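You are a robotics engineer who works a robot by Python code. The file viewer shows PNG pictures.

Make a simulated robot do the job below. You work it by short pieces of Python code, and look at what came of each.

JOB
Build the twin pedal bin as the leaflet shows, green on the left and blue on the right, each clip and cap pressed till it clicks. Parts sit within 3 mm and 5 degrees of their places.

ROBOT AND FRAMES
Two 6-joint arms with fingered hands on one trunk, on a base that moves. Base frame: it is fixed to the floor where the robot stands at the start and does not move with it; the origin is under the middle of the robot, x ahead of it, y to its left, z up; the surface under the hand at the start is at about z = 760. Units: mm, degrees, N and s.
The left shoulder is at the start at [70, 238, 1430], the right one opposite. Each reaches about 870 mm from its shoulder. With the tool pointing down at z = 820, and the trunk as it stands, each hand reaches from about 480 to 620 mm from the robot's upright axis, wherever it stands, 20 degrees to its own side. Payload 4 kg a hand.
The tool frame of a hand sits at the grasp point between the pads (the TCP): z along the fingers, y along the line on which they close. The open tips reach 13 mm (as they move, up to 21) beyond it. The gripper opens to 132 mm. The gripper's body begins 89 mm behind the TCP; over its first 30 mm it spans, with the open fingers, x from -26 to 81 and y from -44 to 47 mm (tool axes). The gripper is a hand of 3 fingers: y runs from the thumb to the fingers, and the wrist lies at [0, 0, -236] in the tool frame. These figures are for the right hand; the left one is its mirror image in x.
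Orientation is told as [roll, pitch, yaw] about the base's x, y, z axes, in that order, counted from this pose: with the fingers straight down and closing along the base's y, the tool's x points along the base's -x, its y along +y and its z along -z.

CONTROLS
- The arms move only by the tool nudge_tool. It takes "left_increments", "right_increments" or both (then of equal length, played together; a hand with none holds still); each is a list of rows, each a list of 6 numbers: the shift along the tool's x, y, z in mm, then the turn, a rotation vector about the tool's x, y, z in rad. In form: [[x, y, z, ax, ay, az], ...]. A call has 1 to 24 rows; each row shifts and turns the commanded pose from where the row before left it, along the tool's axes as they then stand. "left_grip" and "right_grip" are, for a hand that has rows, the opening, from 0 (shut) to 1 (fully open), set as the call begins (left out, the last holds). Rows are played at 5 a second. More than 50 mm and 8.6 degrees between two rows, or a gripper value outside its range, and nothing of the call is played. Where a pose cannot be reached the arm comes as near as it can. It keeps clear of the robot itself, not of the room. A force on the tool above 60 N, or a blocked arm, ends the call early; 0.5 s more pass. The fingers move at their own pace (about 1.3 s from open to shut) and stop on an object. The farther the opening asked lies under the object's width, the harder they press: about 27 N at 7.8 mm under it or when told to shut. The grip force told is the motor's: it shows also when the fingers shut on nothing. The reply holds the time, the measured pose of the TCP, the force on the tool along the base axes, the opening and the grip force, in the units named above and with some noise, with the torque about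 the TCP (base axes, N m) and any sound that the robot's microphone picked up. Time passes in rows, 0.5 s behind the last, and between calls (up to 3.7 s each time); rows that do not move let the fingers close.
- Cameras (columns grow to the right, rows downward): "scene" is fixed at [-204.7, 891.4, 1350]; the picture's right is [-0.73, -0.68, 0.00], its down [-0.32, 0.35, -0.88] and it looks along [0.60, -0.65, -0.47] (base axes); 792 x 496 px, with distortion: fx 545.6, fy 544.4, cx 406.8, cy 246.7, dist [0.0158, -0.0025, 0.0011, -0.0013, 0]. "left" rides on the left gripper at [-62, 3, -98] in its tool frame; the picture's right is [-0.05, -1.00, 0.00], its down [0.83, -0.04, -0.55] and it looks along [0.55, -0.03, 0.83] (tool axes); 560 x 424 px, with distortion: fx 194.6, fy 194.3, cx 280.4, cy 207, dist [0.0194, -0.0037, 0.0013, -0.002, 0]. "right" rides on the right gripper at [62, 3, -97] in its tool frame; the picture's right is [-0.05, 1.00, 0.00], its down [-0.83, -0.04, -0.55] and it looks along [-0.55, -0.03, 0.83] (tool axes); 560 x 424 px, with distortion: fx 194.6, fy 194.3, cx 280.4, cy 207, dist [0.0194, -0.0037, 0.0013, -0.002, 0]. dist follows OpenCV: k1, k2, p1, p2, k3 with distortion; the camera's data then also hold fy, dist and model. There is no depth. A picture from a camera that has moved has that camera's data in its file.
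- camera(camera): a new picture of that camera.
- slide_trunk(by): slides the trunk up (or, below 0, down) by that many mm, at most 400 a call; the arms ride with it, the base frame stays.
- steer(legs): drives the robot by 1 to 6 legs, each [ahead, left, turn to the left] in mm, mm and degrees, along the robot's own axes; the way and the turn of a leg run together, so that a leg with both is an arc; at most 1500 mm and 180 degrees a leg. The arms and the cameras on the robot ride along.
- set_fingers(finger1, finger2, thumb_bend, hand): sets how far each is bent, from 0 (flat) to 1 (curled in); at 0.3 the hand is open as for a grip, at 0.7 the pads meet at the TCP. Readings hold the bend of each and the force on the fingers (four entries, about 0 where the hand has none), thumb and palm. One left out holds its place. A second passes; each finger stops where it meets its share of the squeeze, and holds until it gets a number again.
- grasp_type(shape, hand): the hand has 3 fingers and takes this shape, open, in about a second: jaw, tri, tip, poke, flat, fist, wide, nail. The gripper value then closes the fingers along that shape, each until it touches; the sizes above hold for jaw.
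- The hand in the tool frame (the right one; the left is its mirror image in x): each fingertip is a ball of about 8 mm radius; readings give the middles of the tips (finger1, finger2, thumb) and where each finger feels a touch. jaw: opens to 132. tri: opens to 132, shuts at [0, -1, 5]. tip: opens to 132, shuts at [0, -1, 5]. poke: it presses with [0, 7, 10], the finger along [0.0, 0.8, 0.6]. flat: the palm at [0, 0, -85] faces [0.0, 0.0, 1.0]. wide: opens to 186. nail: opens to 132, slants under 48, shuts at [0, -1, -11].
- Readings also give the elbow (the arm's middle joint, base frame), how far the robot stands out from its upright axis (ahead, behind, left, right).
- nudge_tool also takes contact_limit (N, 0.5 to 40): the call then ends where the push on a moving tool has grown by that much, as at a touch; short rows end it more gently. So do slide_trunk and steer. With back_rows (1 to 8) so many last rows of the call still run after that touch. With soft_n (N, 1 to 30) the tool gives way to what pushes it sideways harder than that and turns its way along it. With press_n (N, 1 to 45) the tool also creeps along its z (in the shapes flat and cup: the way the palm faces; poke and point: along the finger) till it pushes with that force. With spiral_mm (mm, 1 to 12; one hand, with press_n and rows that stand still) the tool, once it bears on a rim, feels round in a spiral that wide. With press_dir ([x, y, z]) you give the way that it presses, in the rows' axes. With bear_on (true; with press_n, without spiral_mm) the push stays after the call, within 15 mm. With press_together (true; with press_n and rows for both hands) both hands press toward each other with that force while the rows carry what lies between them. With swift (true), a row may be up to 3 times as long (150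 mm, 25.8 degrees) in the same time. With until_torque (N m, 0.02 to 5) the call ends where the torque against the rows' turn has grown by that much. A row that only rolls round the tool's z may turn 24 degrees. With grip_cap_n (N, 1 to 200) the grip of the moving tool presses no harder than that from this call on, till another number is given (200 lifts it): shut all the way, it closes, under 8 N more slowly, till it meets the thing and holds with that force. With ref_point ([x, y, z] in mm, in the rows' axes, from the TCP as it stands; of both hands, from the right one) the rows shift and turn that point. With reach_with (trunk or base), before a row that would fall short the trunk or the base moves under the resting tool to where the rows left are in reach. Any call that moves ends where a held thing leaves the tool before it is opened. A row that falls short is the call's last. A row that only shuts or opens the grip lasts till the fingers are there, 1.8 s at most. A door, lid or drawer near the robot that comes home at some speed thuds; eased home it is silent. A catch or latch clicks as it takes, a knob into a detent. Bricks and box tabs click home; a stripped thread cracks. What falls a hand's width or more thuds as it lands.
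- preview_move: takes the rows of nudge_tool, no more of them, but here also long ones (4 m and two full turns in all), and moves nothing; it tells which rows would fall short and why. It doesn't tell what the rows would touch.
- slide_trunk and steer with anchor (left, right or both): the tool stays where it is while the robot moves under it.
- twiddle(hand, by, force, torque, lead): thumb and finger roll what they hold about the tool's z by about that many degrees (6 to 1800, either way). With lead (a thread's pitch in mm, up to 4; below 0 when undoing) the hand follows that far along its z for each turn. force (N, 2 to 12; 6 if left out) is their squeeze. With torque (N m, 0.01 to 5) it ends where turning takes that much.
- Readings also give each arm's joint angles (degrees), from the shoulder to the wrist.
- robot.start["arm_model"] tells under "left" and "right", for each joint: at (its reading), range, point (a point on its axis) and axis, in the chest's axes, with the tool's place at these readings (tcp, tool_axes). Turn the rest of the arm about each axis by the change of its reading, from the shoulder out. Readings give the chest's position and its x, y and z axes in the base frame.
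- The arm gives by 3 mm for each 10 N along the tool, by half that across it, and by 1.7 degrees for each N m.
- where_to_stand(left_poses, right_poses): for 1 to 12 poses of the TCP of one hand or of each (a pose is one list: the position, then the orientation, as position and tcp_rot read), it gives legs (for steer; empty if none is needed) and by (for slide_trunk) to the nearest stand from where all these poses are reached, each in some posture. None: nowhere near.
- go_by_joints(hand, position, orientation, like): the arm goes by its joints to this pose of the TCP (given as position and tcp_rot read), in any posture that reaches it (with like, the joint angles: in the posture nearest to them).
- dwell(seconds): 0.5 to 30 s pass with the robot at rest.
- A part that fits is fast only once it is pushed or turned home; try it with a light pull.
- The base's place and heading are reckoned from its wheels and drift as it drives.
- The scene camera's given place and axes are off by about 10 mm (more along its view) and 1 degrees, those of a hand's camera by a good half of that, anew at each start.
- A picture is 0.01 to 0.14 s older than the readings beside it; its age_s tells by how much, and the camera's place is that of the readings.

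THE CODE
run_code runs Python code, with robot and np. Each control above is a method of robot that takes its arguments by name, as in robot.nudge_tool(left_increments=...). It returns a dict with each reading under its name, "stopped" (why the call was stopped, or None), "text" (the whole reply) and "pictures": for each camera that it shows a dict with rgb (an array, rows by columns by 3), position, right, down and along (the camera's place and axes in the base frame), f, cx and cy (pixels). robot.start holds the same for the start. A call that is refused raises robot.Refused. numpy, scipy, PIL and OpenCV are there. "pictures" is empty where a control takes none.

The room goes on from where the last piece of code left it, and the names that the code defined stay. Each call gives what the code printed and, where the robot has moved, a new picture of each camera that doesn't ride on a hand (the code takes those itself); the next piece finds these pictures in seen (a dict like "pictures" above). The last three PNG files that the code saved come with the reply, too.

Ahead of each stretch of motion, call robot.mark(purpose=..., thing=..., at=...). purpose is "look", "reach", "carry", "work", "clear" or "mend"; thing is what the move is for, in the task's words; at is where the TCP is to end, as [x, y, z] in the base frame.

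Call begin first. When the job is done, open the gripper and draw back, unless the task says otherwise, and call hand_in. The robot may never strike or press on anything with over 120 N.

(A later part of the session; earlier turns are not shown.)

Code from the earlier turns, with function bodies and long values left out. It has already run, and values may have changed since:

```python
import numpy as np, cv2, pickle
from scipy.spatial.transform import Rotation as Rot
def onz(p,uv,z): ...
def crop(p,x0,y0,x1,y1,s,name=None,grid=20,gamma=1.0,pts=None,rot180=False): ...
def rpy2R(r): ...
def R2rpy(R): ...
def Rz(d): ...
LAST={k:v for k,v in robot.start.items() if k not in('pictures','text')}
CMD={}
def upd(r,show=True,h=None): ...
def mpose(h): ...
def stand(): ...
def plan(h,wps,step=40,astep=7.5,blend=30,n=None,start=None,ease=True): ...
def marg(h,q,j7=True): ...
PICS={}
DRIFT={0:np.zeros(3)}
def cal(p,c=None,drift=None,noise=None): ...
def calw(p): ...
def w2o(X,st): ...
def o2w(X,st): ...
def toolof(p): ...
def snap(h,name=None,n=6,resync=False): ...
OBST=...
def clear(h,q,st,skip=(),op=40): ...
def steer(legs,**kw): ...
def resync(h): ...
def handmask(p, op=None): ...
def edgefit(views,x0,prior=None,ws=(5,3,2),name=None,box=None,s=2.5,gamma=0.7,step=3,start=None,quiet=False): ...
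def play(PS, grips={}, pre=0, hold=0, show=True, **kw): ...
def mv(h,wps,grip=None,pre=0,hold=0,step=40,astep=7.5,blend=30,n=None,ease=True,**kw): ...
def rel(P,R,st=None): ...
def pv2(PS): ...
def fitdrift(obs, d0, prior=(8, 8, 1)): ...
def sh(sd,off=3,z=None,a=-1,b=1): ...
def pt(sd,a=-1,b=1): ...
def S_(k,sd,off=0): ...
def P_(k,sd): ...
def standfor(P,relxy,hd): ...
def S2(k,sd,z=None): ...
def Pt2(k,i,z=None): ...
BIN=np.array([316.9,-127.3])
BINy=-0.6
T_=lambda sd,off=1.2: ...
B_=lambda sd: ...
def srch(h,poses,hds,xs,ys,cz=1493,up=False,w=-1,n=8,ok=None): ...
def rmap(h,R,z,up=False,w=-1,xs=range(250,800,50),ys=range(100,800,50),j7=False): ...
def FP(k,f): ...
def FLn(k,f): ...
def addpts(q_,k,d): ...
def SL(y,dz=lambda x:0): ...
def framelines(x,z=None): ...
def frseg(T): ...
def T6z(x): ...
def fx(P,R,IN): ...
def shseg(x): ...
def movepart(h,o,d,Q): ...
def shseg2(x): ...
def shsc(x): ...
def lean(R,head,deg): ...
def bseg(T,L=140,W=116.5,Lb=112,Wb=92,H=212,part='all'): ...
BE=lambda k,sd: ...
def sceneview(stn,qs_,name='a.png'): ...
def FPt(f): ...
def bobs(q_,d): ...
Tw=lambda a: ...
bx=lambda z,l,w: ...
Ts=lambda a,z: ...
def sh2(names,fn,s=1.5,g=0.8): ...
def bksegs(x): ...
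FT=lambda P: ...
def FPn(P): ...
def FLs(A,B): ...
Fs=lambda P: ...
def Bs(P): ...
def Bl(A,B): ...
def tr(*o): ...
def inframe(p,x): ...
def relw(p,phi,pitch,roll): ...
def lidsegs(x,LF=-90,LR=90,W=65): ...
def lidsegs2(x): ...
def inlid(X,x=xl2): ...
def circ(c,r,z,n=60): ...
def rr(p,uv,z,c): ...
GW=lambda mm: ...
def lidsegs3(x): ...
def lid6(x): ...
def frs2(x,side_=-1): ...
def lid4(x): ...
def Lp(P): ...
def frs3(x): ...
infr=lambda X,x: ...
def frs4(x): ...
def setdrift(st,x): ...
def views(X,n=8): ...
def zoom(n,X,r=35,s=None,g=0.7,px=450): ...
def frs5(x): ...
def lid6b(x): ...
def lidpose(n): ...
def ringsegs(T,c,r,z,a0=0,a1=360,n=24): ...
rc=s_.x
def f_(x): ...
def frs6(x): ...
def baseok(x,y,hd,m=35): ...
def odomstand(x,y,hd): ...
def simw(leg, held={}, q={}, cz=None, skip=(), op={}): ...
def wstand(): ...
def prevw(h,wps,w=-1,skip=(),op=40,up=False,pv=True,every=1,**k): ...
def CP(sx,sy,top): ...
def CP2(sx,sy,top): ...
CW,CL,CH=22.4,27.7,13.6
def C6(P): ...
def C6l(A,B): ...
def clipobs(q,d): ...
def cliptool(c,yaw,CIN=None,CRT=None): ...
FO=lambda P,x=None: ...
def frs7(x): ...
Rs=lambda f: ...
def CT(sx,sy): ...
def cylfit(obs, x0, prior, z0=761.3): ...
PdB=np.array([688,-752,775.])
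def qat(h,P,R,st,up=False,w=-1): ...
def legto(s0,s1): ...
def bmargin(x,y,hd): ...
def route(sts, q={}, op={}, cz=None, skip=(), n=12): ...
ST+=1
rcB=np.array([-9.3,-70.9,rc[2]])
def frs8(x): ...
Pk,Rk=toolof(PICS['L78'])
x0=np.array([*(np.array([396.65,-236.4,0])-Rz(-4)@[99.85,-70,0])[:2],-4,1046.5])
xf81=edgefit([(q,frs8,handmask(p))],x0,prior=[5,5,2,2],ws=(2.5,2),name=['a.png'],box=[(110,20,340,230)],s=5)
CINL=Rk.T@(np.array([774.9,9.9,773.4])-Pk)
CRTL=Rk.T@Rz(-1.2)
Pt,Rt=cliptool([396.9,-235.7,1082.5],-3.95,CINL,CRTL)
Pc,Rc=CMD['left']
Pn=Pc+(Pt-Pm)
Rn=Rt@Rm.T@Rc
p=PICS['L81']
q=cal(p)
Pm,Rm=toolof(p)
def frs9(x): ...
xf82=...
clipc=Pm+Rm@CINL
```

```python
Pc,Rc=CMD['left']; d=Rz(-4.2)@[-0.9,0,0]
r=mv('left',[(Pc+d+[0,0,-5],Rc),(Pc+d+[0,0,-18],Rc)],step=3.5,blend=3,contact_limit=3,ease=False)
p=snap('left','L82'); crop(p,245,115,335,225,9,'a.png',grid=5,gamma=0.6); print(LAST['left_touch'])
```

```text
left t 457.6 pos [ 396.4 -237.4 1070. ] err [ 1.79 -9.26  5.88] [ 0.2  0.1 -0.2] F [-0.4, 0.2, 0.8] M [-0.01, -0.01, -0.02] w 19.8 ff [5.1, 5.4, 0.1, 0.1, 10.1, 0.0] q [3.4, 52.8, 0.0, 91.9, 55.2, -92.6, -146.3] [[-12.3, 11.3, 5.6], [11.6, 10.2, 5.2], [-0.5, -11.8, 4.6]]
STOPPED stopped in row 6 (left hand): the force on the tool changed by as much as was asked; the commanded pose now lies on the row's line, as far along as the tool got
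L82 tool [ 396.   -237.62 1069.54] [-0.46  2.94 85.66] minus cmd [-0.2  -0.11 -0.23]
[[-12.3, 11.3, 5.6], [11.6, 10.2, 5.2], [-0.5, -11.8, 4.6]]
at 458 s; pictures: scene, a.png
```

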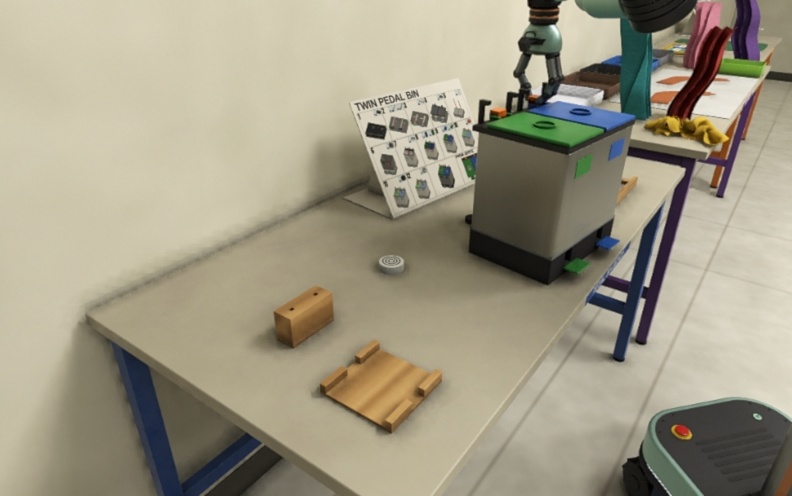

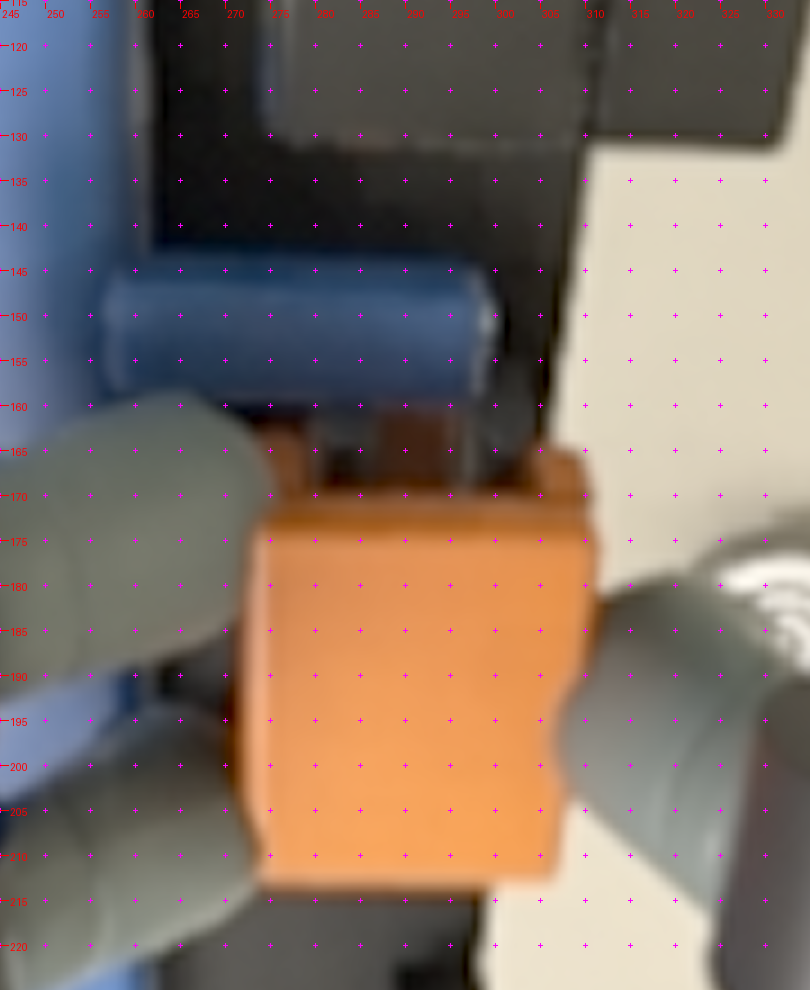

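```python
Pc,Rc=CMD['left']
robot.mark(purpose='work',thing='second hinge clip',at=[396.4,-237.3,1076])
r=play({'left':[(Pc+[0,0,0.3],Rc)]*3+[(Pc+[0,0,z],Rc) for z in (4,10,15)]},{'left':28})
p=snap('left','L83'); crop(p,245,115,335,225,9,'a.png',grid=5,gamma=0.6)
```

```text
left t 459.8 pos [ 395.4 -236.8 1083.6] err [-0.8   0.71 -1.17] [0.  0.1 0. ] F [0.0, -0.8, -0.1] M [-0.02, 0.03, 0.01] w 28.3 ff [0.1, 0.0, 0.1, 0.0, 0.1, 0.0] q [3.5, 54.6, 0.0, 93.4, 57.1, -93.4, -145.1] 
L83 tool [ 393.58 -237.38 1083.45] [-0.4   3.04 85.75] minus cmd [-2.62  0.14 -1.32]
at 460 s; pictures: scene, a.png
```

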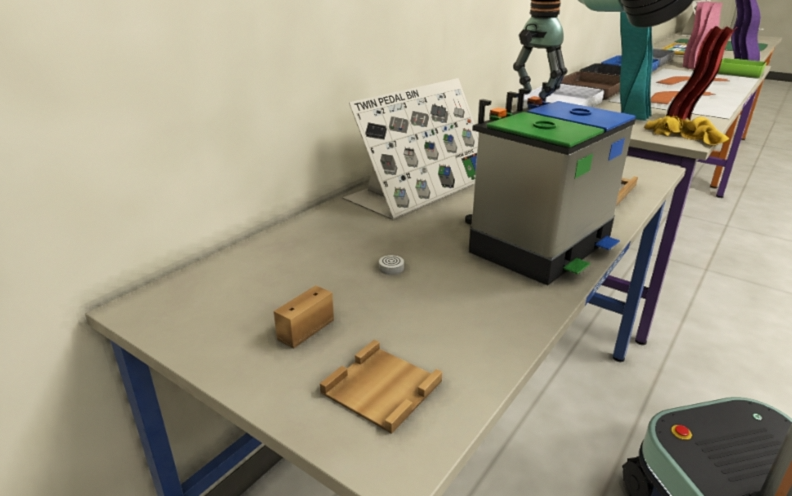

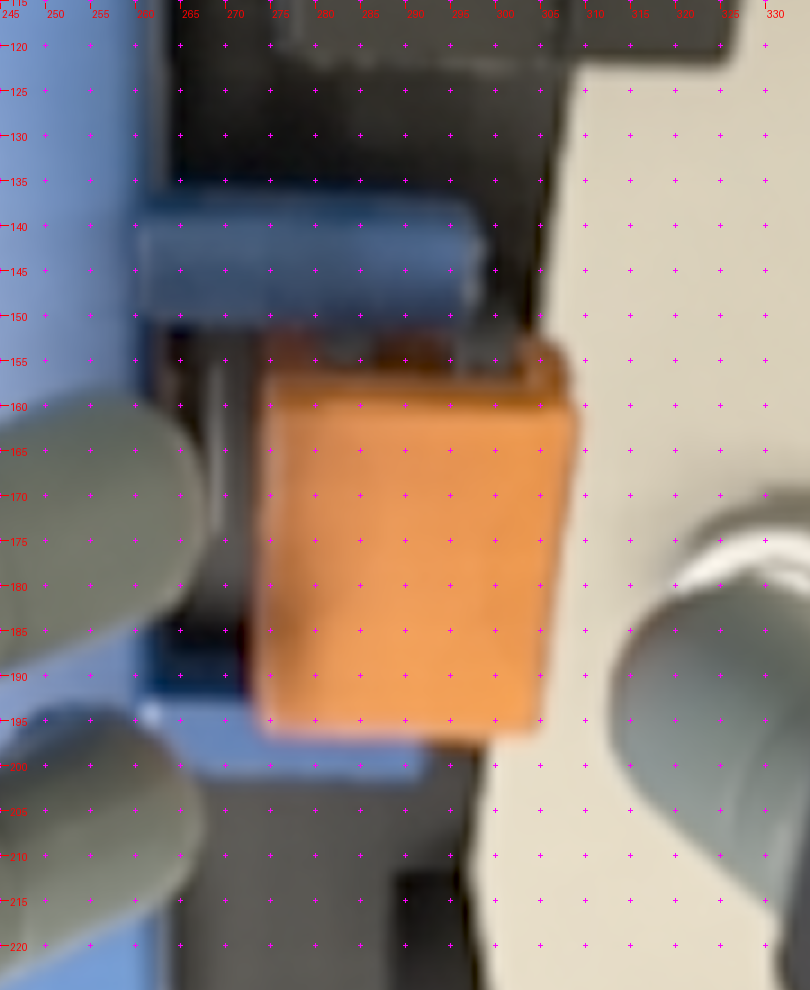

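```python
p=PICS['L83']; q=cal(p); Pm,Rm=toolof(p)
xf83=edgefit([(q,frs9,handmask(p))],xf82,prior=[5,5,1,2],ws=(3,2),quiet=True); print(xf83)
cs=np.array([onz(q,uv,xf83[3]+18) for uv in [(274.2,159.4),(309.3,160.6),(304.6,196.5),(273.3,197.0)]]); print(np.array([infr(c_,xf83) for c_ in cs]).round(1)); cc=cs.mean(0); print(cc,infr(cc,xf83),'tool',Pm)
Pc,Rc=CMD['left']
tip=np.array([0,-1,11.5]); d=cc-(Pm+Rm@tip); print(d)
r=play({'left':[(Pc+d*[f,f,0],Rc) for f in (0.4,0.8,1,1)]},{'left':0},grip_cap_n=200)
print(LAST['left_fingertips'])
p=snap('left','L84'); crop(p,245,115,335,225,9,'a.png',grid=5,gamma=0.6)
```

```text
[ 300.96 -160.3    -4.26 1046.18]
[[ 88.4 -56.8  18. ]
 [110.5 -56.6  18. ]
 [110.9 -83.7  18. ]
 [ 88.6 -85.1  18. ]]
[ 395.03 -238.02 1064.18] [ 99.59 -70.52  18.  ] tool [ 393.58 -237.38 1083.45]
[ 0.42  0.05 -7.79]
left t 461.9 pos [ 395.5 -236.8 1083.4] err [-1.12  0.67 -1.37] [0.  0.1 0. ] F [0.2, 0.3, -1.0] M [-0.05, 0.02, 0.02] w 0.0 ff [0.1, 0.1, 0.0, 0.1, 0.0, 0.1] q [3.5, 54.6, 0.0, 93.3, 57.1, -93.4, -145.1] 
[[-11.3, -0.3, 4.1], [12.6, 1.7, 2.5], [0.0, -0.1, 0.8]]
L84 tool [ 393.67 -237.3  1083.26] [-0.39  3.05 85.74] minus cmd [-2.95  0.17 -1.51]
at 462 s; pictures: scene, a.png
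```

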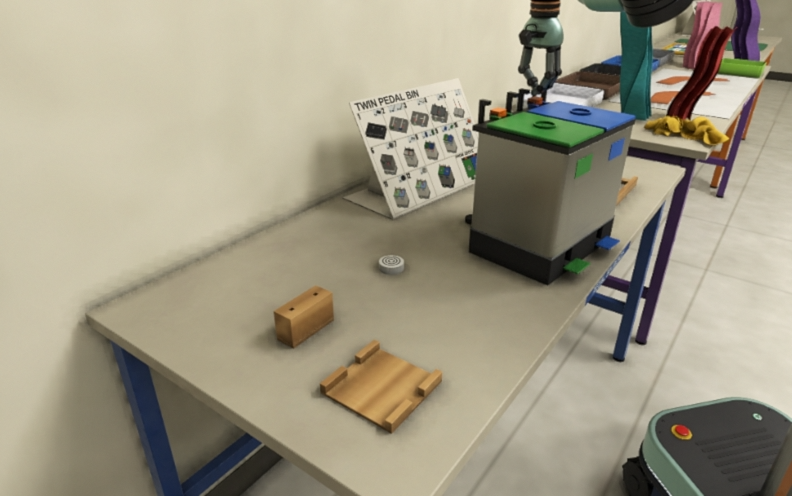

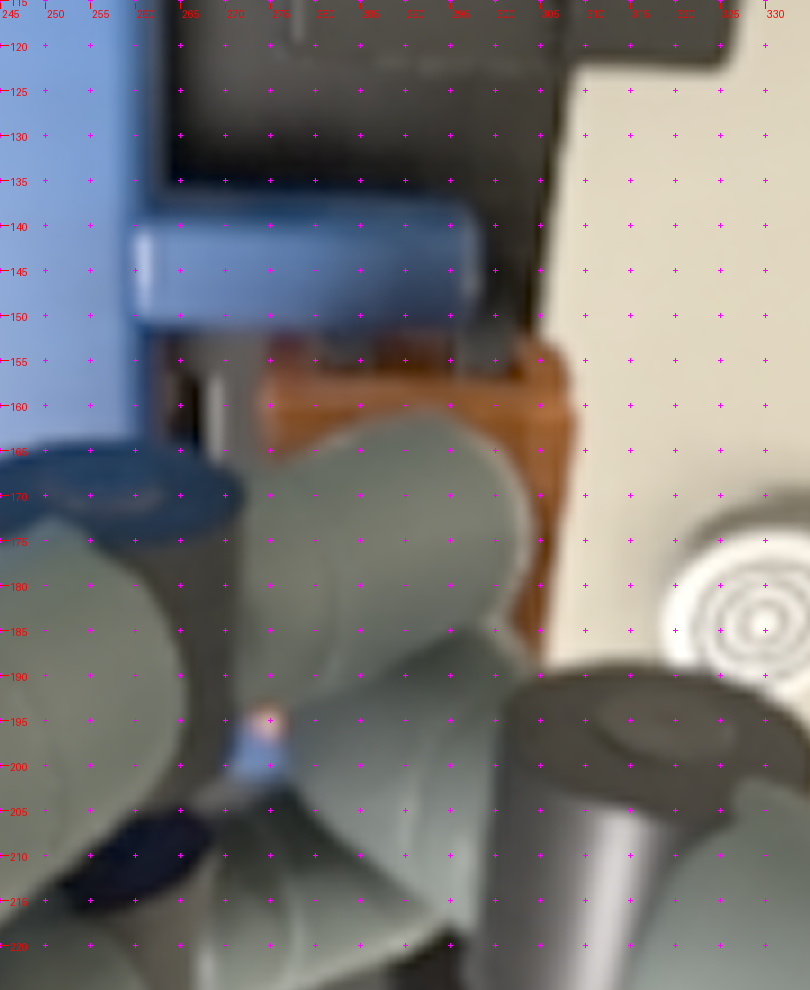

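```python
Pm,Rm=toolof(PICS['L84']); Pc,Rc=CMD['left']
tip=np.array([0.65,0.7,11.8]); Rn_m=lean(rpy2R([0,0,85.7]),-90,-2.5); Rn=Rn_m@Rm.T@Rc
Pn=Pc+(cc+[0,0,2.5]-Rn_m@tip-Pm); print(Pn-Pc,Rn_m[:,2])
robot.mark(purpose='work',thing='second hinge clip',at=[float(v) for v in cc+[0,0,10]])
ps=[(Pc+(Pn-Pc)*0.5,Rot.from_rotvec(Rot.from_matrix(Rn@Rc.T).as_rotvec()*0.5).as_matrix()@Rc),(Pn,Rn)]+[(Pn+[0,0,-2.0*i],Rn) for i in range(1,10)]
r=play({'left':ps},contact_limit=20)
print(r['text'][-400:])
```

```text
[ 2.11 -0.64 -4.77] [-0.    0.04 -1.  ]
left t 464.6 pos [ 399.7 -240.4 1077.9] err [ 0.97 -2.3  15.9 ] [-0.4 -0.5 -0.2] F [-0.5, -0.9, 3.6] M [-0.05, -0.02, -0.02] w 0.0 ff [0.1, 0.0, 0.0, 0.0, 0.0, 0.1] q [7.6, 48.4, 0.0, 91.8, 46.5, -99.8, -147.1] 
STOPPED stopped in row 11 (left hand): the force on the tool changed by as much as was asked; the commanded pose now lies on the row's line, as far along as the tool got
HEARD snap
x, y, heading: [-250.1, -381.0, -36.1]
stands out: [491.0, 262.0, 572.0, 680.0]
chest position: [-250.3, -383.0, 1491.9]
chest axes: [[0.8058, -0.5922, -0.0012], [0.5922, 0.8058, 0.001], [0.0004, -0.0015, 1.0]]
heard: snap
stops so far: 1
stopped in row 11 (left hand): the force on the tool changed by as much as was asked; the commanded pose now lies on the row's line, as far along as the tool got
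at 465 s; pictures: scene
```

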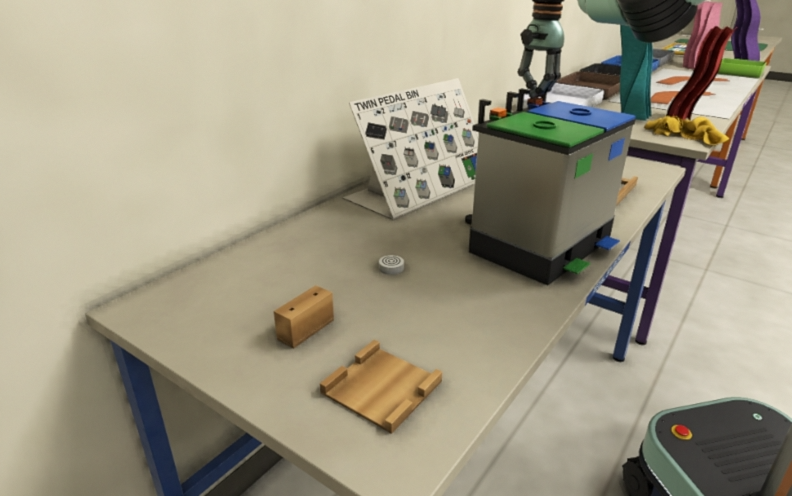

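```python
setdrift(ST,[302.0,-159.8,-4.15])
qw=calw(PICS['L80'])
print('discA',onz(qw,(337,54),772),'capB',onz(qw,(326,176.5),777.5),'discB',onz(qw,(344,268.3),772))
print(PdB, wstand())
dA=np.array([508,-119,775.]); dB=np.array([688,-752,775.])
out=[]
for hd in range(-70,-9,10):
  for x in range(-40,220,20):
    for y in range(-760,-380,20):
      bm=bmargin(x,y,hd)[0]
      if bm<45: continue
      for cz in (1492,1400,1320):
        st=(x,y,hd,cz); R=rpy2R([0,0,hd])
        qs=[qat('left',dB+[0,0,z],R,st) for z in (0,70)]
        m=min(marg('left',q_) for q_ in qs)
        if m>8: out.append((round(m),bm,x,y,hd,cz,clear('left',qs[0],st,('table',),op=50)))
out.sort(key=lambda t:-(min(t[0],20)+min(t[1],80)/4))
for cz in (1492,1400,1320):
    for o in [o for o in out if o[5]==cz][:8]: print(o)
```

```text
[12.71 33.55  3.55]
discA [ 505.13 -119.48  772.  ] capB [ 535.53 -363.84  777.5 ] discB [ 685.03 -744.53  772.  ]
[ 688. -752.  775.] (np.float64(-220.44399415989687), np.float64(-382.2613342063631), np.float64(-32.550000000000004), 1491.9)
(20, 59, 120, -560, -70, 1492, (204, 'wall', 'knuckle'))
(24, 48, 120, -580, -70, 1492, (204, 'wall', 'knuckle'))
(20, 48, 140, -580, -60, 1492, (205, 'wall', 'knuckle'))
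(17, 55, 100, -580, -70, 1492, (204, 'wall', 'knuckle'))
(12, 74, 100, -560, -70, 1492, (204, 'wall', 'knuckle'))
(15, 56, 120, -540, -70, 1492, (204, 'wall', 'knuckle'))
(14, 52, 140, -560, -60, 1492, (205, 'wall', 'knuckle'))
(12, 58, 120, -580, -60, 1492, (205, 'wall', 'knuckle'))
(27, 82, 20, -580, -70, 1400, (204, 'wall', 'knuckle'))
(23, 101, 20, -560, -70, 1400, (204, 'wall', 'knuckle'))
(31, 94, 40, -560, -70, 1400, (204, 'wall', 'knuckle'))
(27, 113, 40, -540, -70, 1400, (204, 'wall', 'knuckle'))
(23, 132, 40, -520, -70, 1400, (204, 'wall', 'knuckle'))
(36, 88, 60, -560, -70, 1400, (204, 'wall', 'knuckle'))
(34, 106, 60, -540, -70, 1400, (204, 'wall', 'knuckle'))
(30, 114, 60, -520, -70, 1400, (204, 'wall', 'knuckle'))
(31, 92, -40, -600, -70, 1320, (204, 'wall', 'knuckle'))
(28, 107, -40, -580, -70, 1320, (204, 'wall', 'knuckle'))
(24, 124, -40, -560, -70, 1320, (204, 'wall', 'knuckle'))
(20, 142, -40, -540, -70, 1320, (204, 'wall', 'knuckle'))
(36, 80, -20, -600, -70, 1320, (204, 'wall', 'knuckle'))
(32, 97, -20, -580, -70, 1320, (204, 'leaf1', 'elbow'))
(30, 115, -20, -560, -70, 1320, (204, 'leaf1', 'elbow'))
(28, 134, -20, -540, -70, 1320, (204, 'wall', 'knuckle'))
at 465 s; pictures: none, as the robot has not moved
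```

```python
dA=np.array([506.5,-119.3,775.]); dB=np.array([686,-748,775.])
rG=np.array([*(Rz(BINy)@[-8.4,71,0])[:2]+BIN[:2],1072.]); rB=np.array([*(Rz(BINy)@[-9.3,-70.9,0])[:2]+BIN[:2],1072.]); print(rG,rB)
for hd in (10,20,25,30):
  for rx,ry in [(430,-400),(450,-360),(430,-350),(460,-320),(420,-300)]:
    st=standfor(dB,(rx,ry),hd)+(1492,); R=rpy2R([0,0,hd-150])
    qs=[qat('right',dB+[0,0,z],R,st) for z in (-3,100)]
    print(hd,rx,ry,np.round(st[:2]),bmargin(*st[:3]),[round(marg('right',q_)) for q_ in qs],qs[0].round() if qs[0] is not None else None)
print('place')
for hd in (60,72):
  for rx,ry in [(620,-160),(610,-200),(620,-240),(600,-280),(640,-200)]:
    for nm,Pg in (('B',rB),('G',rG)):
        st=standfor(Pg,(rx,ry),hd)+(1492,); R=rpy2R([0,0,hd-200])
        qs=[qat('right',Pg+[0,0,z],R,st) for z in (-4,25,50)]
        print(nm,hd,rx,ry,np.round(st[:2]),bmargin(*st[:3]),[round(marg('right',q_)) for q_ in qs],qs[0].round() if qs[0] is not None else None,clear('right',qs[1],st,op=36) if qs[1] is not None else None)
```

```text
[ 309.24  -56.22 1072.  ] [ 306.86 -198.1  1072.  ]
10 430 -400 [ 193. -429.] (77, 'col') [12, 36] [ 19.  16.   0.  34.  18. -55.  44.]
10 450 -360 [ 180. -472.] (95, 'col') [10, 35] [ 22.  12.   0.  32.  13. -55.  48.]
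10 430 -350 [ 202. -478.] (75, 'col') [21, 34] [ 15.  11.   0.  43.  13. -59.  50.]
10 460 -320 [ 177. -513.] (104, 'col') [10, 33] [ 23.   8.   0.  32.   9. -55.  52.]
10 420 -300 [ 220. -525.] (62, 'col') [28, 32] [ 11.   6.   0.  50.   7. -61.  55.]
20 430 -400 [ 145. -519.] (124, 'col') [12, 36] [ 19.  16.   0.  34.  18. -55.  44.]
20 450 -360 [ 140. -564.] (92, 'leg') [10, 35] [ 22.  12.   0.  32.  13. -55.  48.]
20 430 -350 [ 162. -566.] (82, 'leg') [21, 34] [ 15.  11.   0.  43.  13. -59.  50.]
20 460 -320 [ 144. -605.] (52, 'leg') [10, 33] [ 23.   8.   0.  32.   9. -55.  52.]
20 420 -300 [ 189. -610.] (32, 'leg') [28, 32] [ 11.   6.   0.  50.   7. -61.  55.]
25 430 -400 [ 127. -567.] (98, 'leg') [12, 36] [ 19.  16.   0.  34.  18. -55.  44.]
25 450 -360 [ 126. -612.] (58, 'leg') [10, 35] [ 22.  12.   0.  32.  13. -55.  48.]
25 430 -350 [ 148. -613.] (48, 'leg') [21, 34] [ 15.  11.   0.  43.  13. -59.  50.]
25 460 -320 [ 134. -652.] (18, 'leg') [10, 33] [ 23.   8.   0.  32.   9. -55.  52.]
25 420 -300 [ 179. -654.] (-2, 'leg') [28, 32] [ 11.   6.   0.  50.   7. -61.  55.]
30 430 -400 [ 114. -617.] (65, 'leg') [12, 36] [ 19.  16.   0.  34.  18. -55.  44.]
30 450 -360 [ 116. -661.] (25, 'leg') [10, 35] [ 22.  12.   0.  32.  13. -55.  48.]
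30 430 -350 [ 139. -660.] (15, 'leg') [21, 34] [ 15.  11.   0.  43.  13. -59.  50.]
30 460 -320 [ 128. -701.] (-15, 'leg') [10, 33] [ 23.   8.   0.  32.   9. -55.  52.]
30 420 -300 [ 172. -698.] (-25, 'leg') [28, 32] [ 11.   6.   0.  50.   7. -61.  55.]
place
B 60 620 -160 [-142. -655.] (254, 'leg') [14, 10, 7] [  42.   -9.    0.   57.   -6. -100.  115.] (51, 'bin', 'dist')
G 60 620 -160 [-139. -513.] (323, 'leg') [14, 10, 7] [  42.   -9.    0.   57.   -6. -100.  115.] (51, 'bin', 'dist')
B 60 610 -200 [-171. -626.] (294, 'leg') [12, 8, 4] [  39.   -4.    0.   63.   -3. -103.  112.] (51, 'bin', 'dist')
G 60 610 -200 [-169. -484.] (363, 'leg') [12, 8, 4] [  39.   -4.    0.   63.   -3. -103.  112.] (51, 'bin', 'dist')
B 60 620 -240 [-211. -615.] (334, 'leg') [14, 9, 6] [  41.    0.    0.   60.    0. -101.  110.] (51, 'bin', 'dist')
G 60 620 -240 [-209. -473.] (403, 'leg') [14, 9, 6] [  41.    0.    0.   60.    0. -101.  110.] (51, 'bin', 'dist')
B 60 600 -280 [-236. -578.] (374, 'leg') [11, 7, 3] [  37.    5.    0.   67.    4. -104.  108.] (51, 'bin', 'dist')
G 60 600 -280 [-233. -436.] (431, 'col') [11, 7, 3] [  37.    5.    0.   67.    4. -104.  108.] (51, 'bin', 'dist')
B 60 640 -200 [-186. -652.] (294, 'leg') [18, 13, 9] [ 47.  -4.   0.  50.  -3. -97. 113.] (51, 'bin', 'dist')
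G 60 640 -200 [-184. -510.] (363, 'leg') [18, 13, 9] [ 47.  -4.   0.  50.  -3. -97. 113.] (51, 'bin', 'dist')
B 72 620 -160 [ -37. -738.] (131, 'leg') [14, 10, 7] [  42.   -9.    0.   57.   -6. -100.  115.] (51, 'bin', 'dist')
G 72 620 -160 [ -35. -596.] (173, 'leg') [14, 10, 7] [  42.   -9.    0.   57.   -6. -100.  115.] (51, 'bin', 'dist')
B 72 610 -200 [ -72. -716.] (171, 'leg') [12, 8, 4] [  39.   -4.    0.   63.   -3. -103.  112.] (51, 'bin', 'dist')
G 72 610 -200 [ -69. -575.] (213, 'leg') [12, 8, 4] [  39.   -4.    0.   63.   -3. -103.  112.] (51, 'bin', 'dist')
B 72 620 -240 [-113. -714.] (211, 'leg') [14, 9, 6] [  41.    0.    0.   60.    0. -101.  110.] (51, 'bin', 'dist')
G 72 620 -240 [-111. -572.] (253, 'leg') [14, 9, 6] [  41.    0.    0.   60.    0. -101.  110.] (51, 'bin', 'dist')
B 72 600 -280 [-145. -682.] (251, 'leg') [11, 7, 3] [  37.    5.    0.   67.    4. -104.  108.] (51, 'bin', 'dist')
G 72 600 -280 [-142. -540.] (293, 'leg') [11, 7, 3] [  37.    5.    0.   67.    4. -104.  108.] (51, 'bin', 'dist')
B 72 640 -200 [ -81. -745.] (171, 'leg') [18, 13, 9] [ 47.  -4.   0.  50.  -3. -97. 113.] (51, 'bin', 'dist')
G 72 640 -200 [ -79. -603.] (213, 'leg') [18, 13, 9] [ 47.  -4.   0.  50.  -3. -97. 113.] (51, 'bin', 'dist')
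at 465 s; pictures: none, as the robot has not moved
```

```python
resync('right'); 
Pl,Rl_=CMD['left']; print(Pl,R2rpy(Rl_),CMD['right'][0])
WLu=[(Pl+[0,0,52],Rl_)]
WRd=[rel([410,-520,1020],rpy2R([0,0,-130])),rel([435,-365,880],rpy2R([0,0,-150]))]
prevw('right',WRd,op=50,every=2); prevw('left',WLu,op=5,skip=('bin',))
```

```text
[ 399.31 -239.41 1077.32] [-0.32 -2.28 85.52] [ -316.09 -1124.27  1120.97]
[ -306. -1115.  1109.] [ -8.  75.   0.  81.  77. -80.  17.] 35 (595, 'table', 'dist')
[ -263. -1077.  1062.] [ -4.  62.   0.  86.  63. -84.  30.] 31 (528, 'table', 'dist')
[ -221. -1039.  1015.] [ -1.  49.   0.  87.  49. -88.  39.] 27 (462, 'table', 'dist')
[ -182. -1000.   966.] [  1.  36.   0.  86.  37. -88.  45.] 27 (399, 'table', 'dist')
[-143. -961.  917.] [  3.  25.   0.  81.  25. -86.  51.] 29 (337, 'table', 'dist')
[-114. -932.  880.] [  5.  17.   0.  75.  17. -82.  56.] 33 (291, 'table', 'cam')
11 every row is in reach
right fingertips at the last pose, as now bent (base frame): [[-101.0, -933.0,
[ 399. -239. 1103.] [   9.   50.    0.   94.   49. -103. -146.] 12 (29, 'post3', 'dist')
[ 399. -239. 1129.] [  10.   53.    0.   96.   52. -105. -144.] 10 (50, 'post3', 'dist')
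2 every row is in reach
left fingertips at the last pose, as now bent (base frame): [[400.0, -226.0, 1
at 465 s; pictures: scene
```

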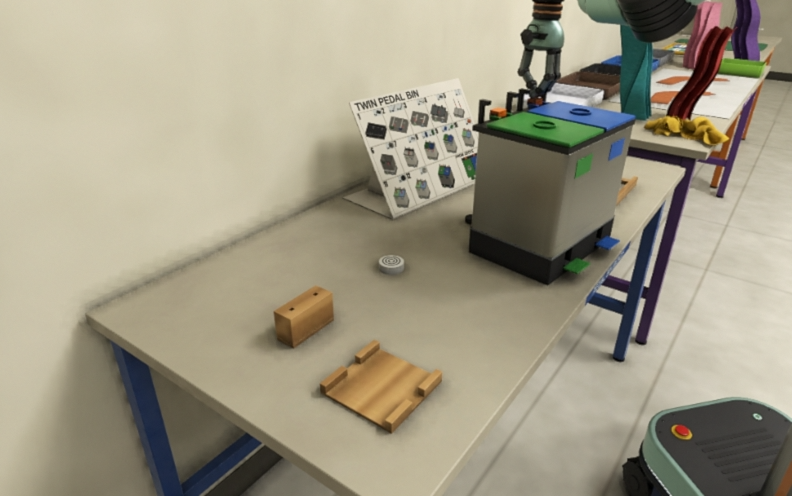

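```python
psR=plan('right',WRd); psl=plan('left',WLu,n=5); psl=psl+[psl[-1]]*(len(psR)-len(psl))
robot.mark(purpose='clear',thing='second hinge clip',at=[float(v) for v in WLu[0][0]])
r=play({'left':psl,'right':psR},{'left':72,'right':GW(50)})
p=snap('left','L85'); crop(p,0,0,560,424,2,'a.png'); crop(p,245,100,335,210,9,'b.png',grid=5,gamma=0.6)
stG=standfor(dB,(435,-365),22); print(stG)
l,b=route([stG],n=30); print(np.round(l),b)
```

```text
left t 467.8 pos [ 399.7 -238.9 1127.7] err [ 0.39  0.51 -1.62] [ 0.1  0.8 -0.1] F [0.3, 0.3, 0.3] M [0.0, -0.01, 0.02] w 71.4 ff [0.1, 0.0, 0.0, 0.0, 0.0, 0.1] q [10.1, 53.4, 0.0, 95.8, 52.7, -105.2, -143.8] 
right t 467.8 pos [-112.1 -934.9  880. ] err [ 1.58 -2.68  0.  ] [-0.2  0.1  0.2] F [-0.2, 0.4, 0.8] M [0.0, 0.01, 0.0] w 49.3 ff [0.1, 0.0, 0.0, 0.0, 0.0, 0.0] q [5.7, 17.2, 0.0, 75.3, 17.2, -81.5, 55.3] 
L85 tool [ 399.4  -237.48 1128.35] [ 0.45 -2.22 85.55] minus cmd [ 0.09  1.93 -0.97]
(np.float64(145.94361666663963), np.float64(-572.5317612190444), 22)
[[ 397. -162.   55.]] {'base': (83, 'leg'), 'left': (49, 'post1', 'dist'), 'right': (127, 'table', 'dist')}
at 468 s; pictures: scene, a.png, b.png
```

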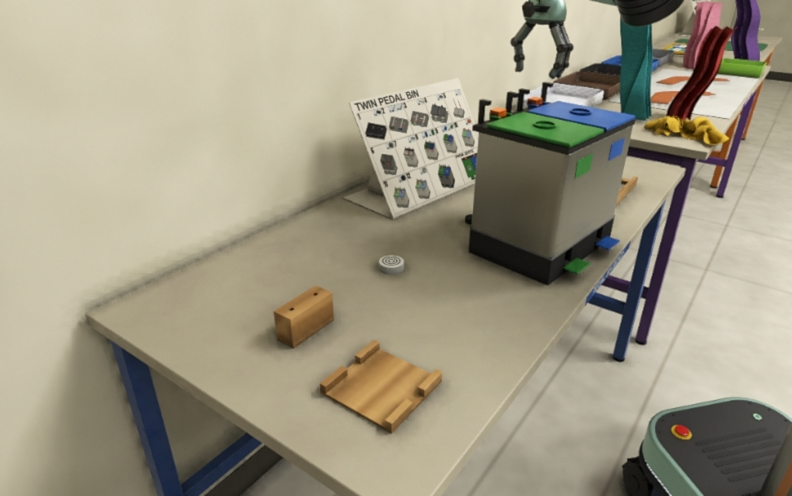

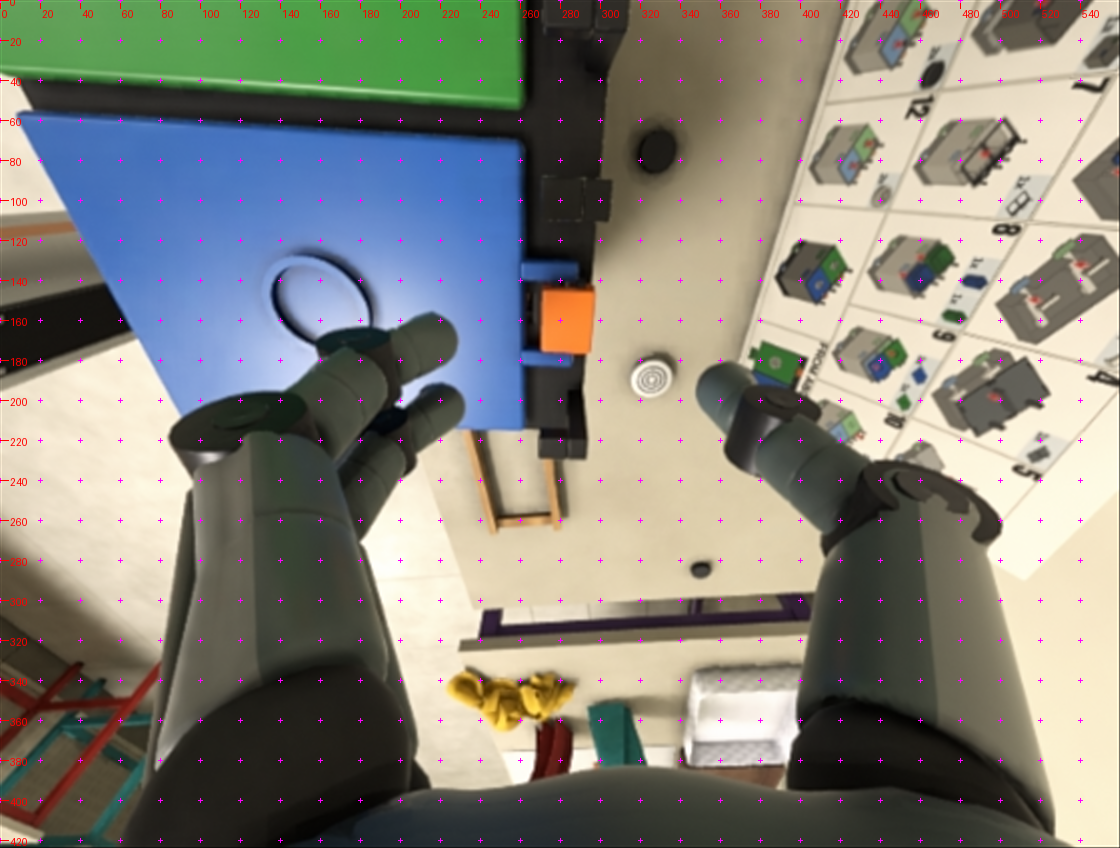

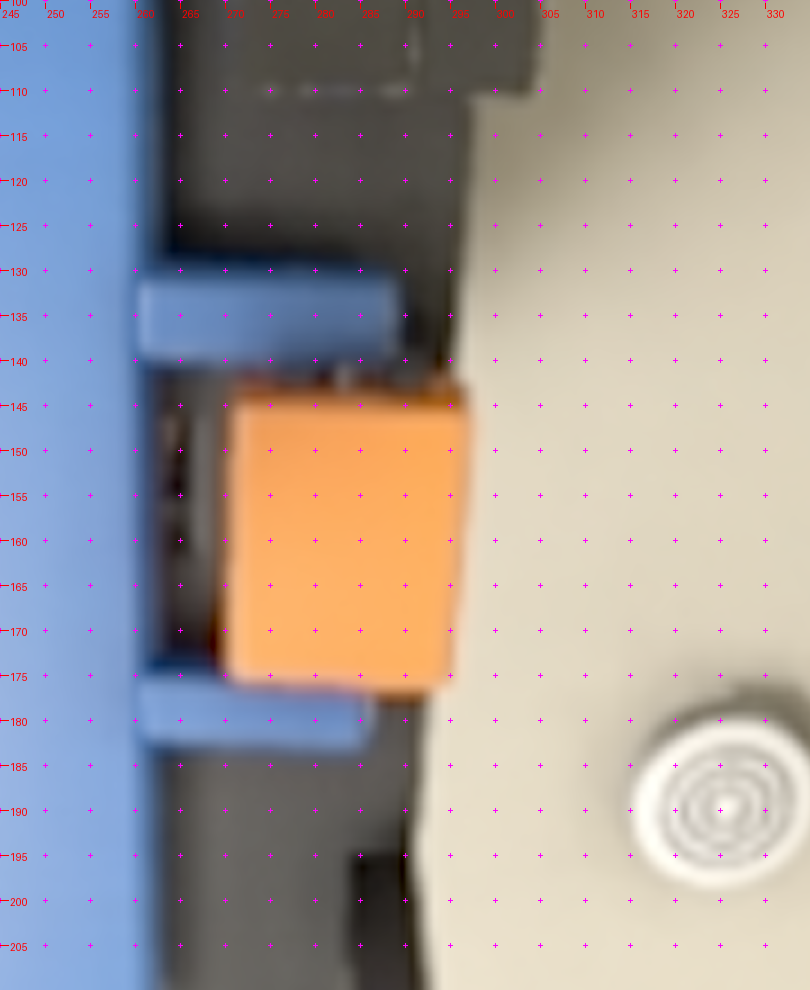

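```python
OBST['next']=((620,-1400),7.3,740,760,0,1500)
l,b=route([stG],n=30); print(np.round(l),b)
if b['right'][0]>40:
    robot.mark(purpose='reach',thing='first filter disc',at=[float(v) for v in w2o([686,-748,880],ST)])
    r=steer(l); ST+=1; DRIFT[ST]=DRIFT[ST-1].copy(); print(r['stopped'],stand(),wstand())
    r=upd(robot.dwell(seconds=0.8),False)
    p=snap('right','R86'); crop(p,0,0,560,424,2,'a.png')
```

```text
[[ 397. -162.   55.]] {'base': (83, 'leg'), 'left': (49, 'post1', 'dist'), 'right': (47, 'next', 'knuckle')}
time: 471.2 | left_position: [356.5, 25.6, 1127.4] | left_tcp_rot: [0.6, -2.3, 140.9] | left_force: [0.0, 0.1, -0.8] | left_moment: [-0.02, -0.01, 0.02] | left_gripper_width: 71.4 | left_grasp_force: 0.0 | left_finger forces: [0.0, 0.1, 0.0, 0.0, 0.1, 0.1] | left_fingertips: [[-11.8, 43.6, 5.5], [11.3, 43.9, 6.2], [0.0, -45.3, 2.8]] | left_joint angles: [10.1, 53.3, 0.0, 95.7, 52.6, -105.1, -143.9] | right_position: [641.3, -792.7, 879.1] | right_tcp_rot: [0.1, 0.1, -130.4] | right_force: [0.0, 0.0, -0.4] | right_moment: [0.0, -0.02, 0.02] | right_gripper_width: 49.3 | right_grasp_force: 0.1 | right_finger forces: [0.0, 0.1, 0.0, 0.0, 0.0, 0.0] | right_fingertips: [[12.0, 33.2, 5.3], [-11.9, 33.5, 4.5], [-0.3, -33.7, 4.3]] | right_joint angles: [5.8, 17.2, 0.0, 75.3, 17.1, -81.5, 55.3] | robot x, y, heading: [103.4, -594.5, 19.0] | chest position: [107.5, -589.5, 1492.1] | stops so far: 1
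   left meas-cmd [-2.33  6.47 -1.92] [-0.7   0.59  0.32]
   right meas-cmd [ 7.77  5.29 -0.9 ] [ 0.01 -0.14  0.6 ]
None (103.4, -594.5, 19.0, 1492.1) (np.float64(145.59751464423138), np.float64(-573.4630963122529), np.float64(22.55), 1492.1)
R86 tool [ 641.03 -791.63  879.64] [   0.1    -0.14 -130.44] minus cmd [ 7.5   6.36 -0.36]
at 472 s; pictures: scene, a.png
```

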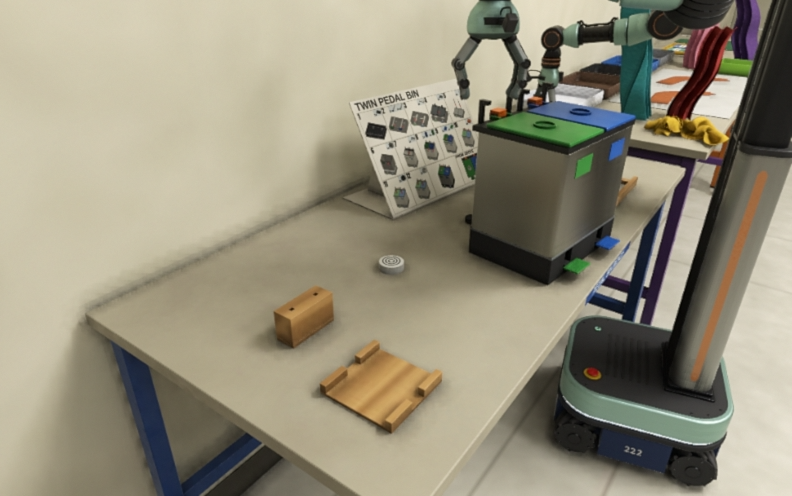

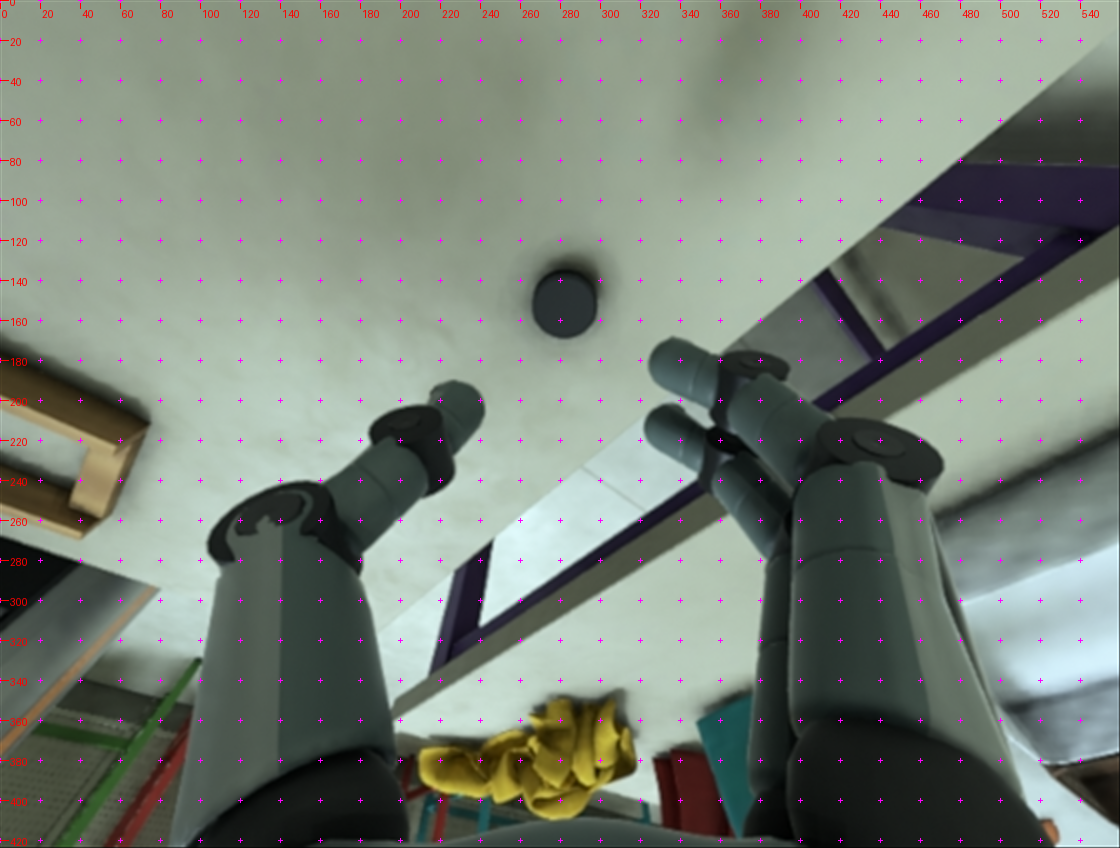

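```python
p=PICS['R86']; q=cal(p); Pm,Rm=toolof(p)
crop(p,255,120,310,180,14,'b.png',grid=5,gamma=0.6)
c0=onz(q,(282,152.3),772); print(c0,o2w(c0,ST),Pm)
Pc,Rc=CMD['right']
Pn=Pc+(np.array([c0[0],c0[1],800])-Pm)
robot.mark(purpose='reach',thing='first filter disc',at=[float(c0[0]),float(c0[1]),775])
r=mv('right',[(Pn,Rc)],step=28)
p=snap('right','R87'); crop(p,220,130,340,250,8,'a.png',grid=10,gamma=0.6)
```

```text
[ 640.14 -793.91  772.  ] [ 693.66 -739.25  772.  ] [ 641.03 -791.63  879.64]
right t 473.2 pos [ 639.1 -793.9  799.3] err [ 6.45  6.36 -1.06] [ 0.  -0.1  0.6] F [0.3, -0.5, 0.3] M [-0.02, 0.04, 0.01] w 49.3 ff [0.0, 0.1, 0.1, 0.0, 0.0, 0.0] q [12.5, 13.8, 0.0, 51.6, 14.8, -65.0, 50.2] 
R87 tool [ 639.56 -794.77  799.86] [   0.13   -0.06 -130.44] minus cmd [ 6.91  5.49 -0.5 ]
at 473 s; pictures: scene, b.png, a.png
```

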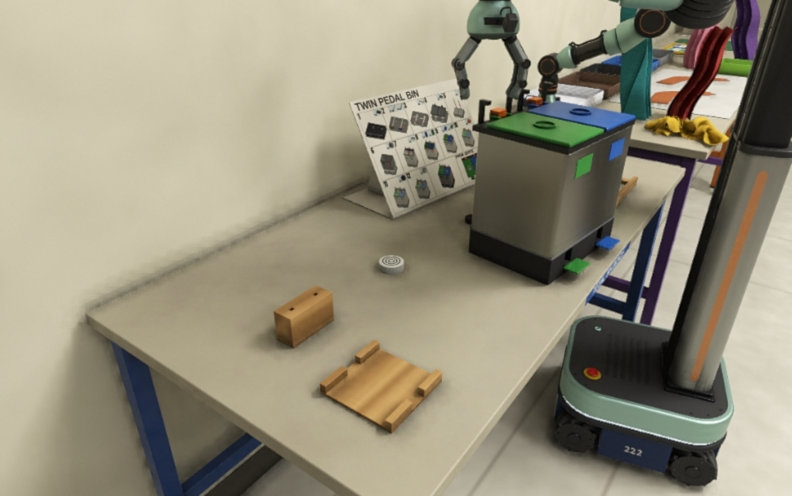

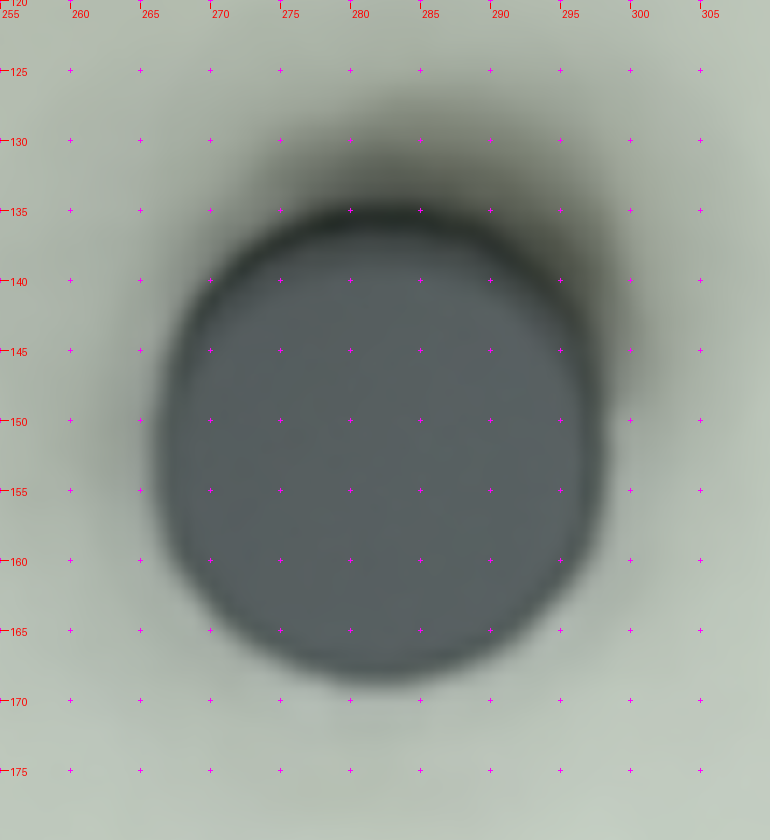

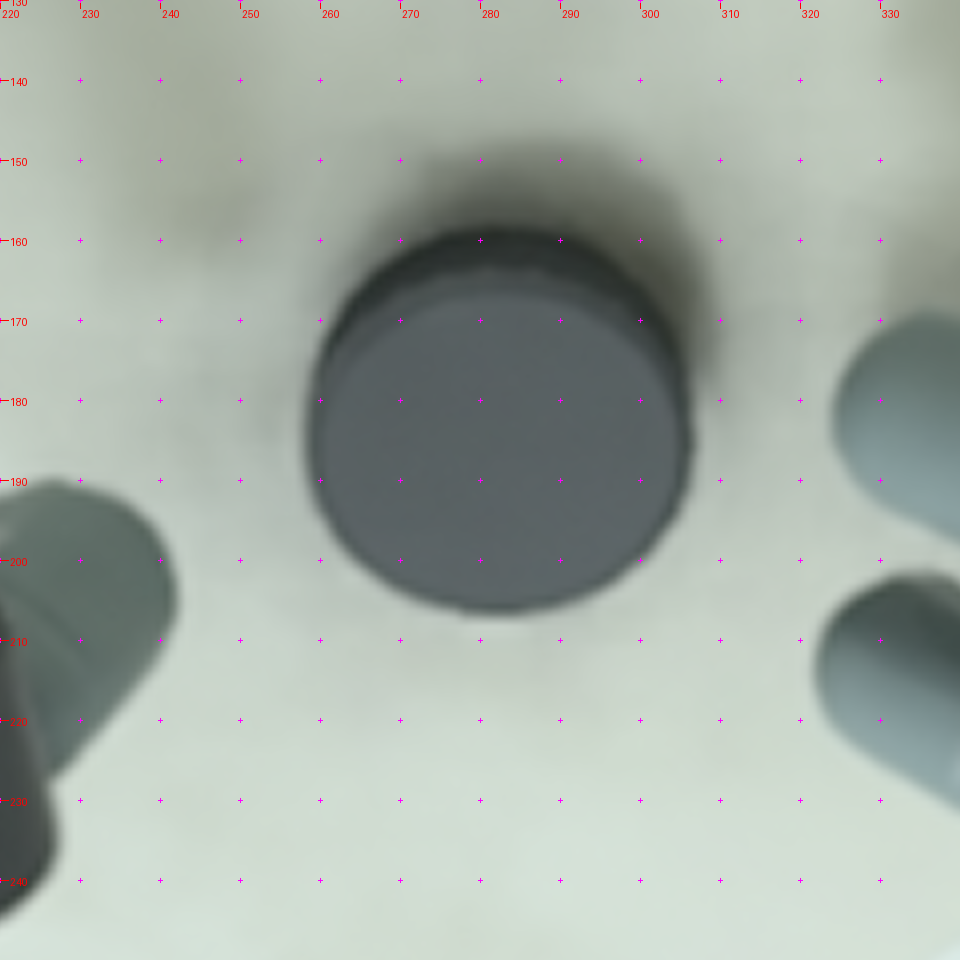

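```python
p=PICS['R87']; q=cal(p); Pm,Rm=toolof(p); q6=cal(PICS['R86'])
x1=cylfit([(q,[(258.0,185),(306.7,186),(282,163.3),(270,167),(295,167.5)],[(282,158.3),(272,160.6),(292,160.4)])],[640,-794,17.3,9],[9,9,3,5])
x2=cylfit([(q,[(282,207.0),(270,204.3),(295,203.8),(282,166.5),(270,170.3),(295,170.7)],[])],[x1[0],x1[1],16,11],[.1,.1,3,5])
x3=cylfit([(q6,[(265.8,152),(298.4,152.5),(282,169.0)],[(282,134.5)])],[640,-794,17.3,9],[9,9,3,1])
print((np.array([x1[0],x1[1],761.3])-Pm)@Rm)
```

```text
[ 638.52 -796.44   17.67   10.72] [-0.0, 0.1, 0.5, -0.1, -0.5, 0.1, -0.0, -0.0]
[ 638.51 -796.43   16.32   12.86] [-0.2, 0.2, 0.1, 0.4, -0.1, -0.3]
[ 638.9  -795.4    17.69    9.08] [-0.0, -0.0, 0.1, 0.0]
[-1.91  0.21 38.56]
at 473 s; pictures: none, as the robot has not moved
```

```python
Pc,Rc=CMD['right']
tgt=np.array([638.6,-796.1,773.2])-Rm@[0,1.4,0]; dP=tgt-Pm; print(dP)
r=mv('right',[(Pc+dP*[1,1,0.5],Rc),(Pc+dP,Rc)],step=7,contact_limit=4,blend=5)
p=snap('right','R88'); crop(p,220,140,340,260,8,'a.png',grid=10,gamma=0.6)
```

```text
[ -2.03  -0.42 -26.66]
right t 474.7 pos [ 639.  -795.2  775.3] err [8.38 5.49 1.6 ] [-0.1 -0.2  0.6] F [0.1, -0.8, 1.1] M [-0.06, -0.01, -0.02] w 49.3 ff [0.6, 0.8, 0.1, 0.1, 0.1, 0.0] q [16.5, 12.8, 0.0, 40.8, 14.3, -58.2, 48.4] [[10.9, 33.1, 14.7], [-12.9, 33.0, 15.1], None]
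R88 tool [ 638.24 -793.69  774.13] [   0.29   -0.04 -130.49] minus cmd [7.62 7.   0.44]
at 475 s; pictures: scene, a.png
```

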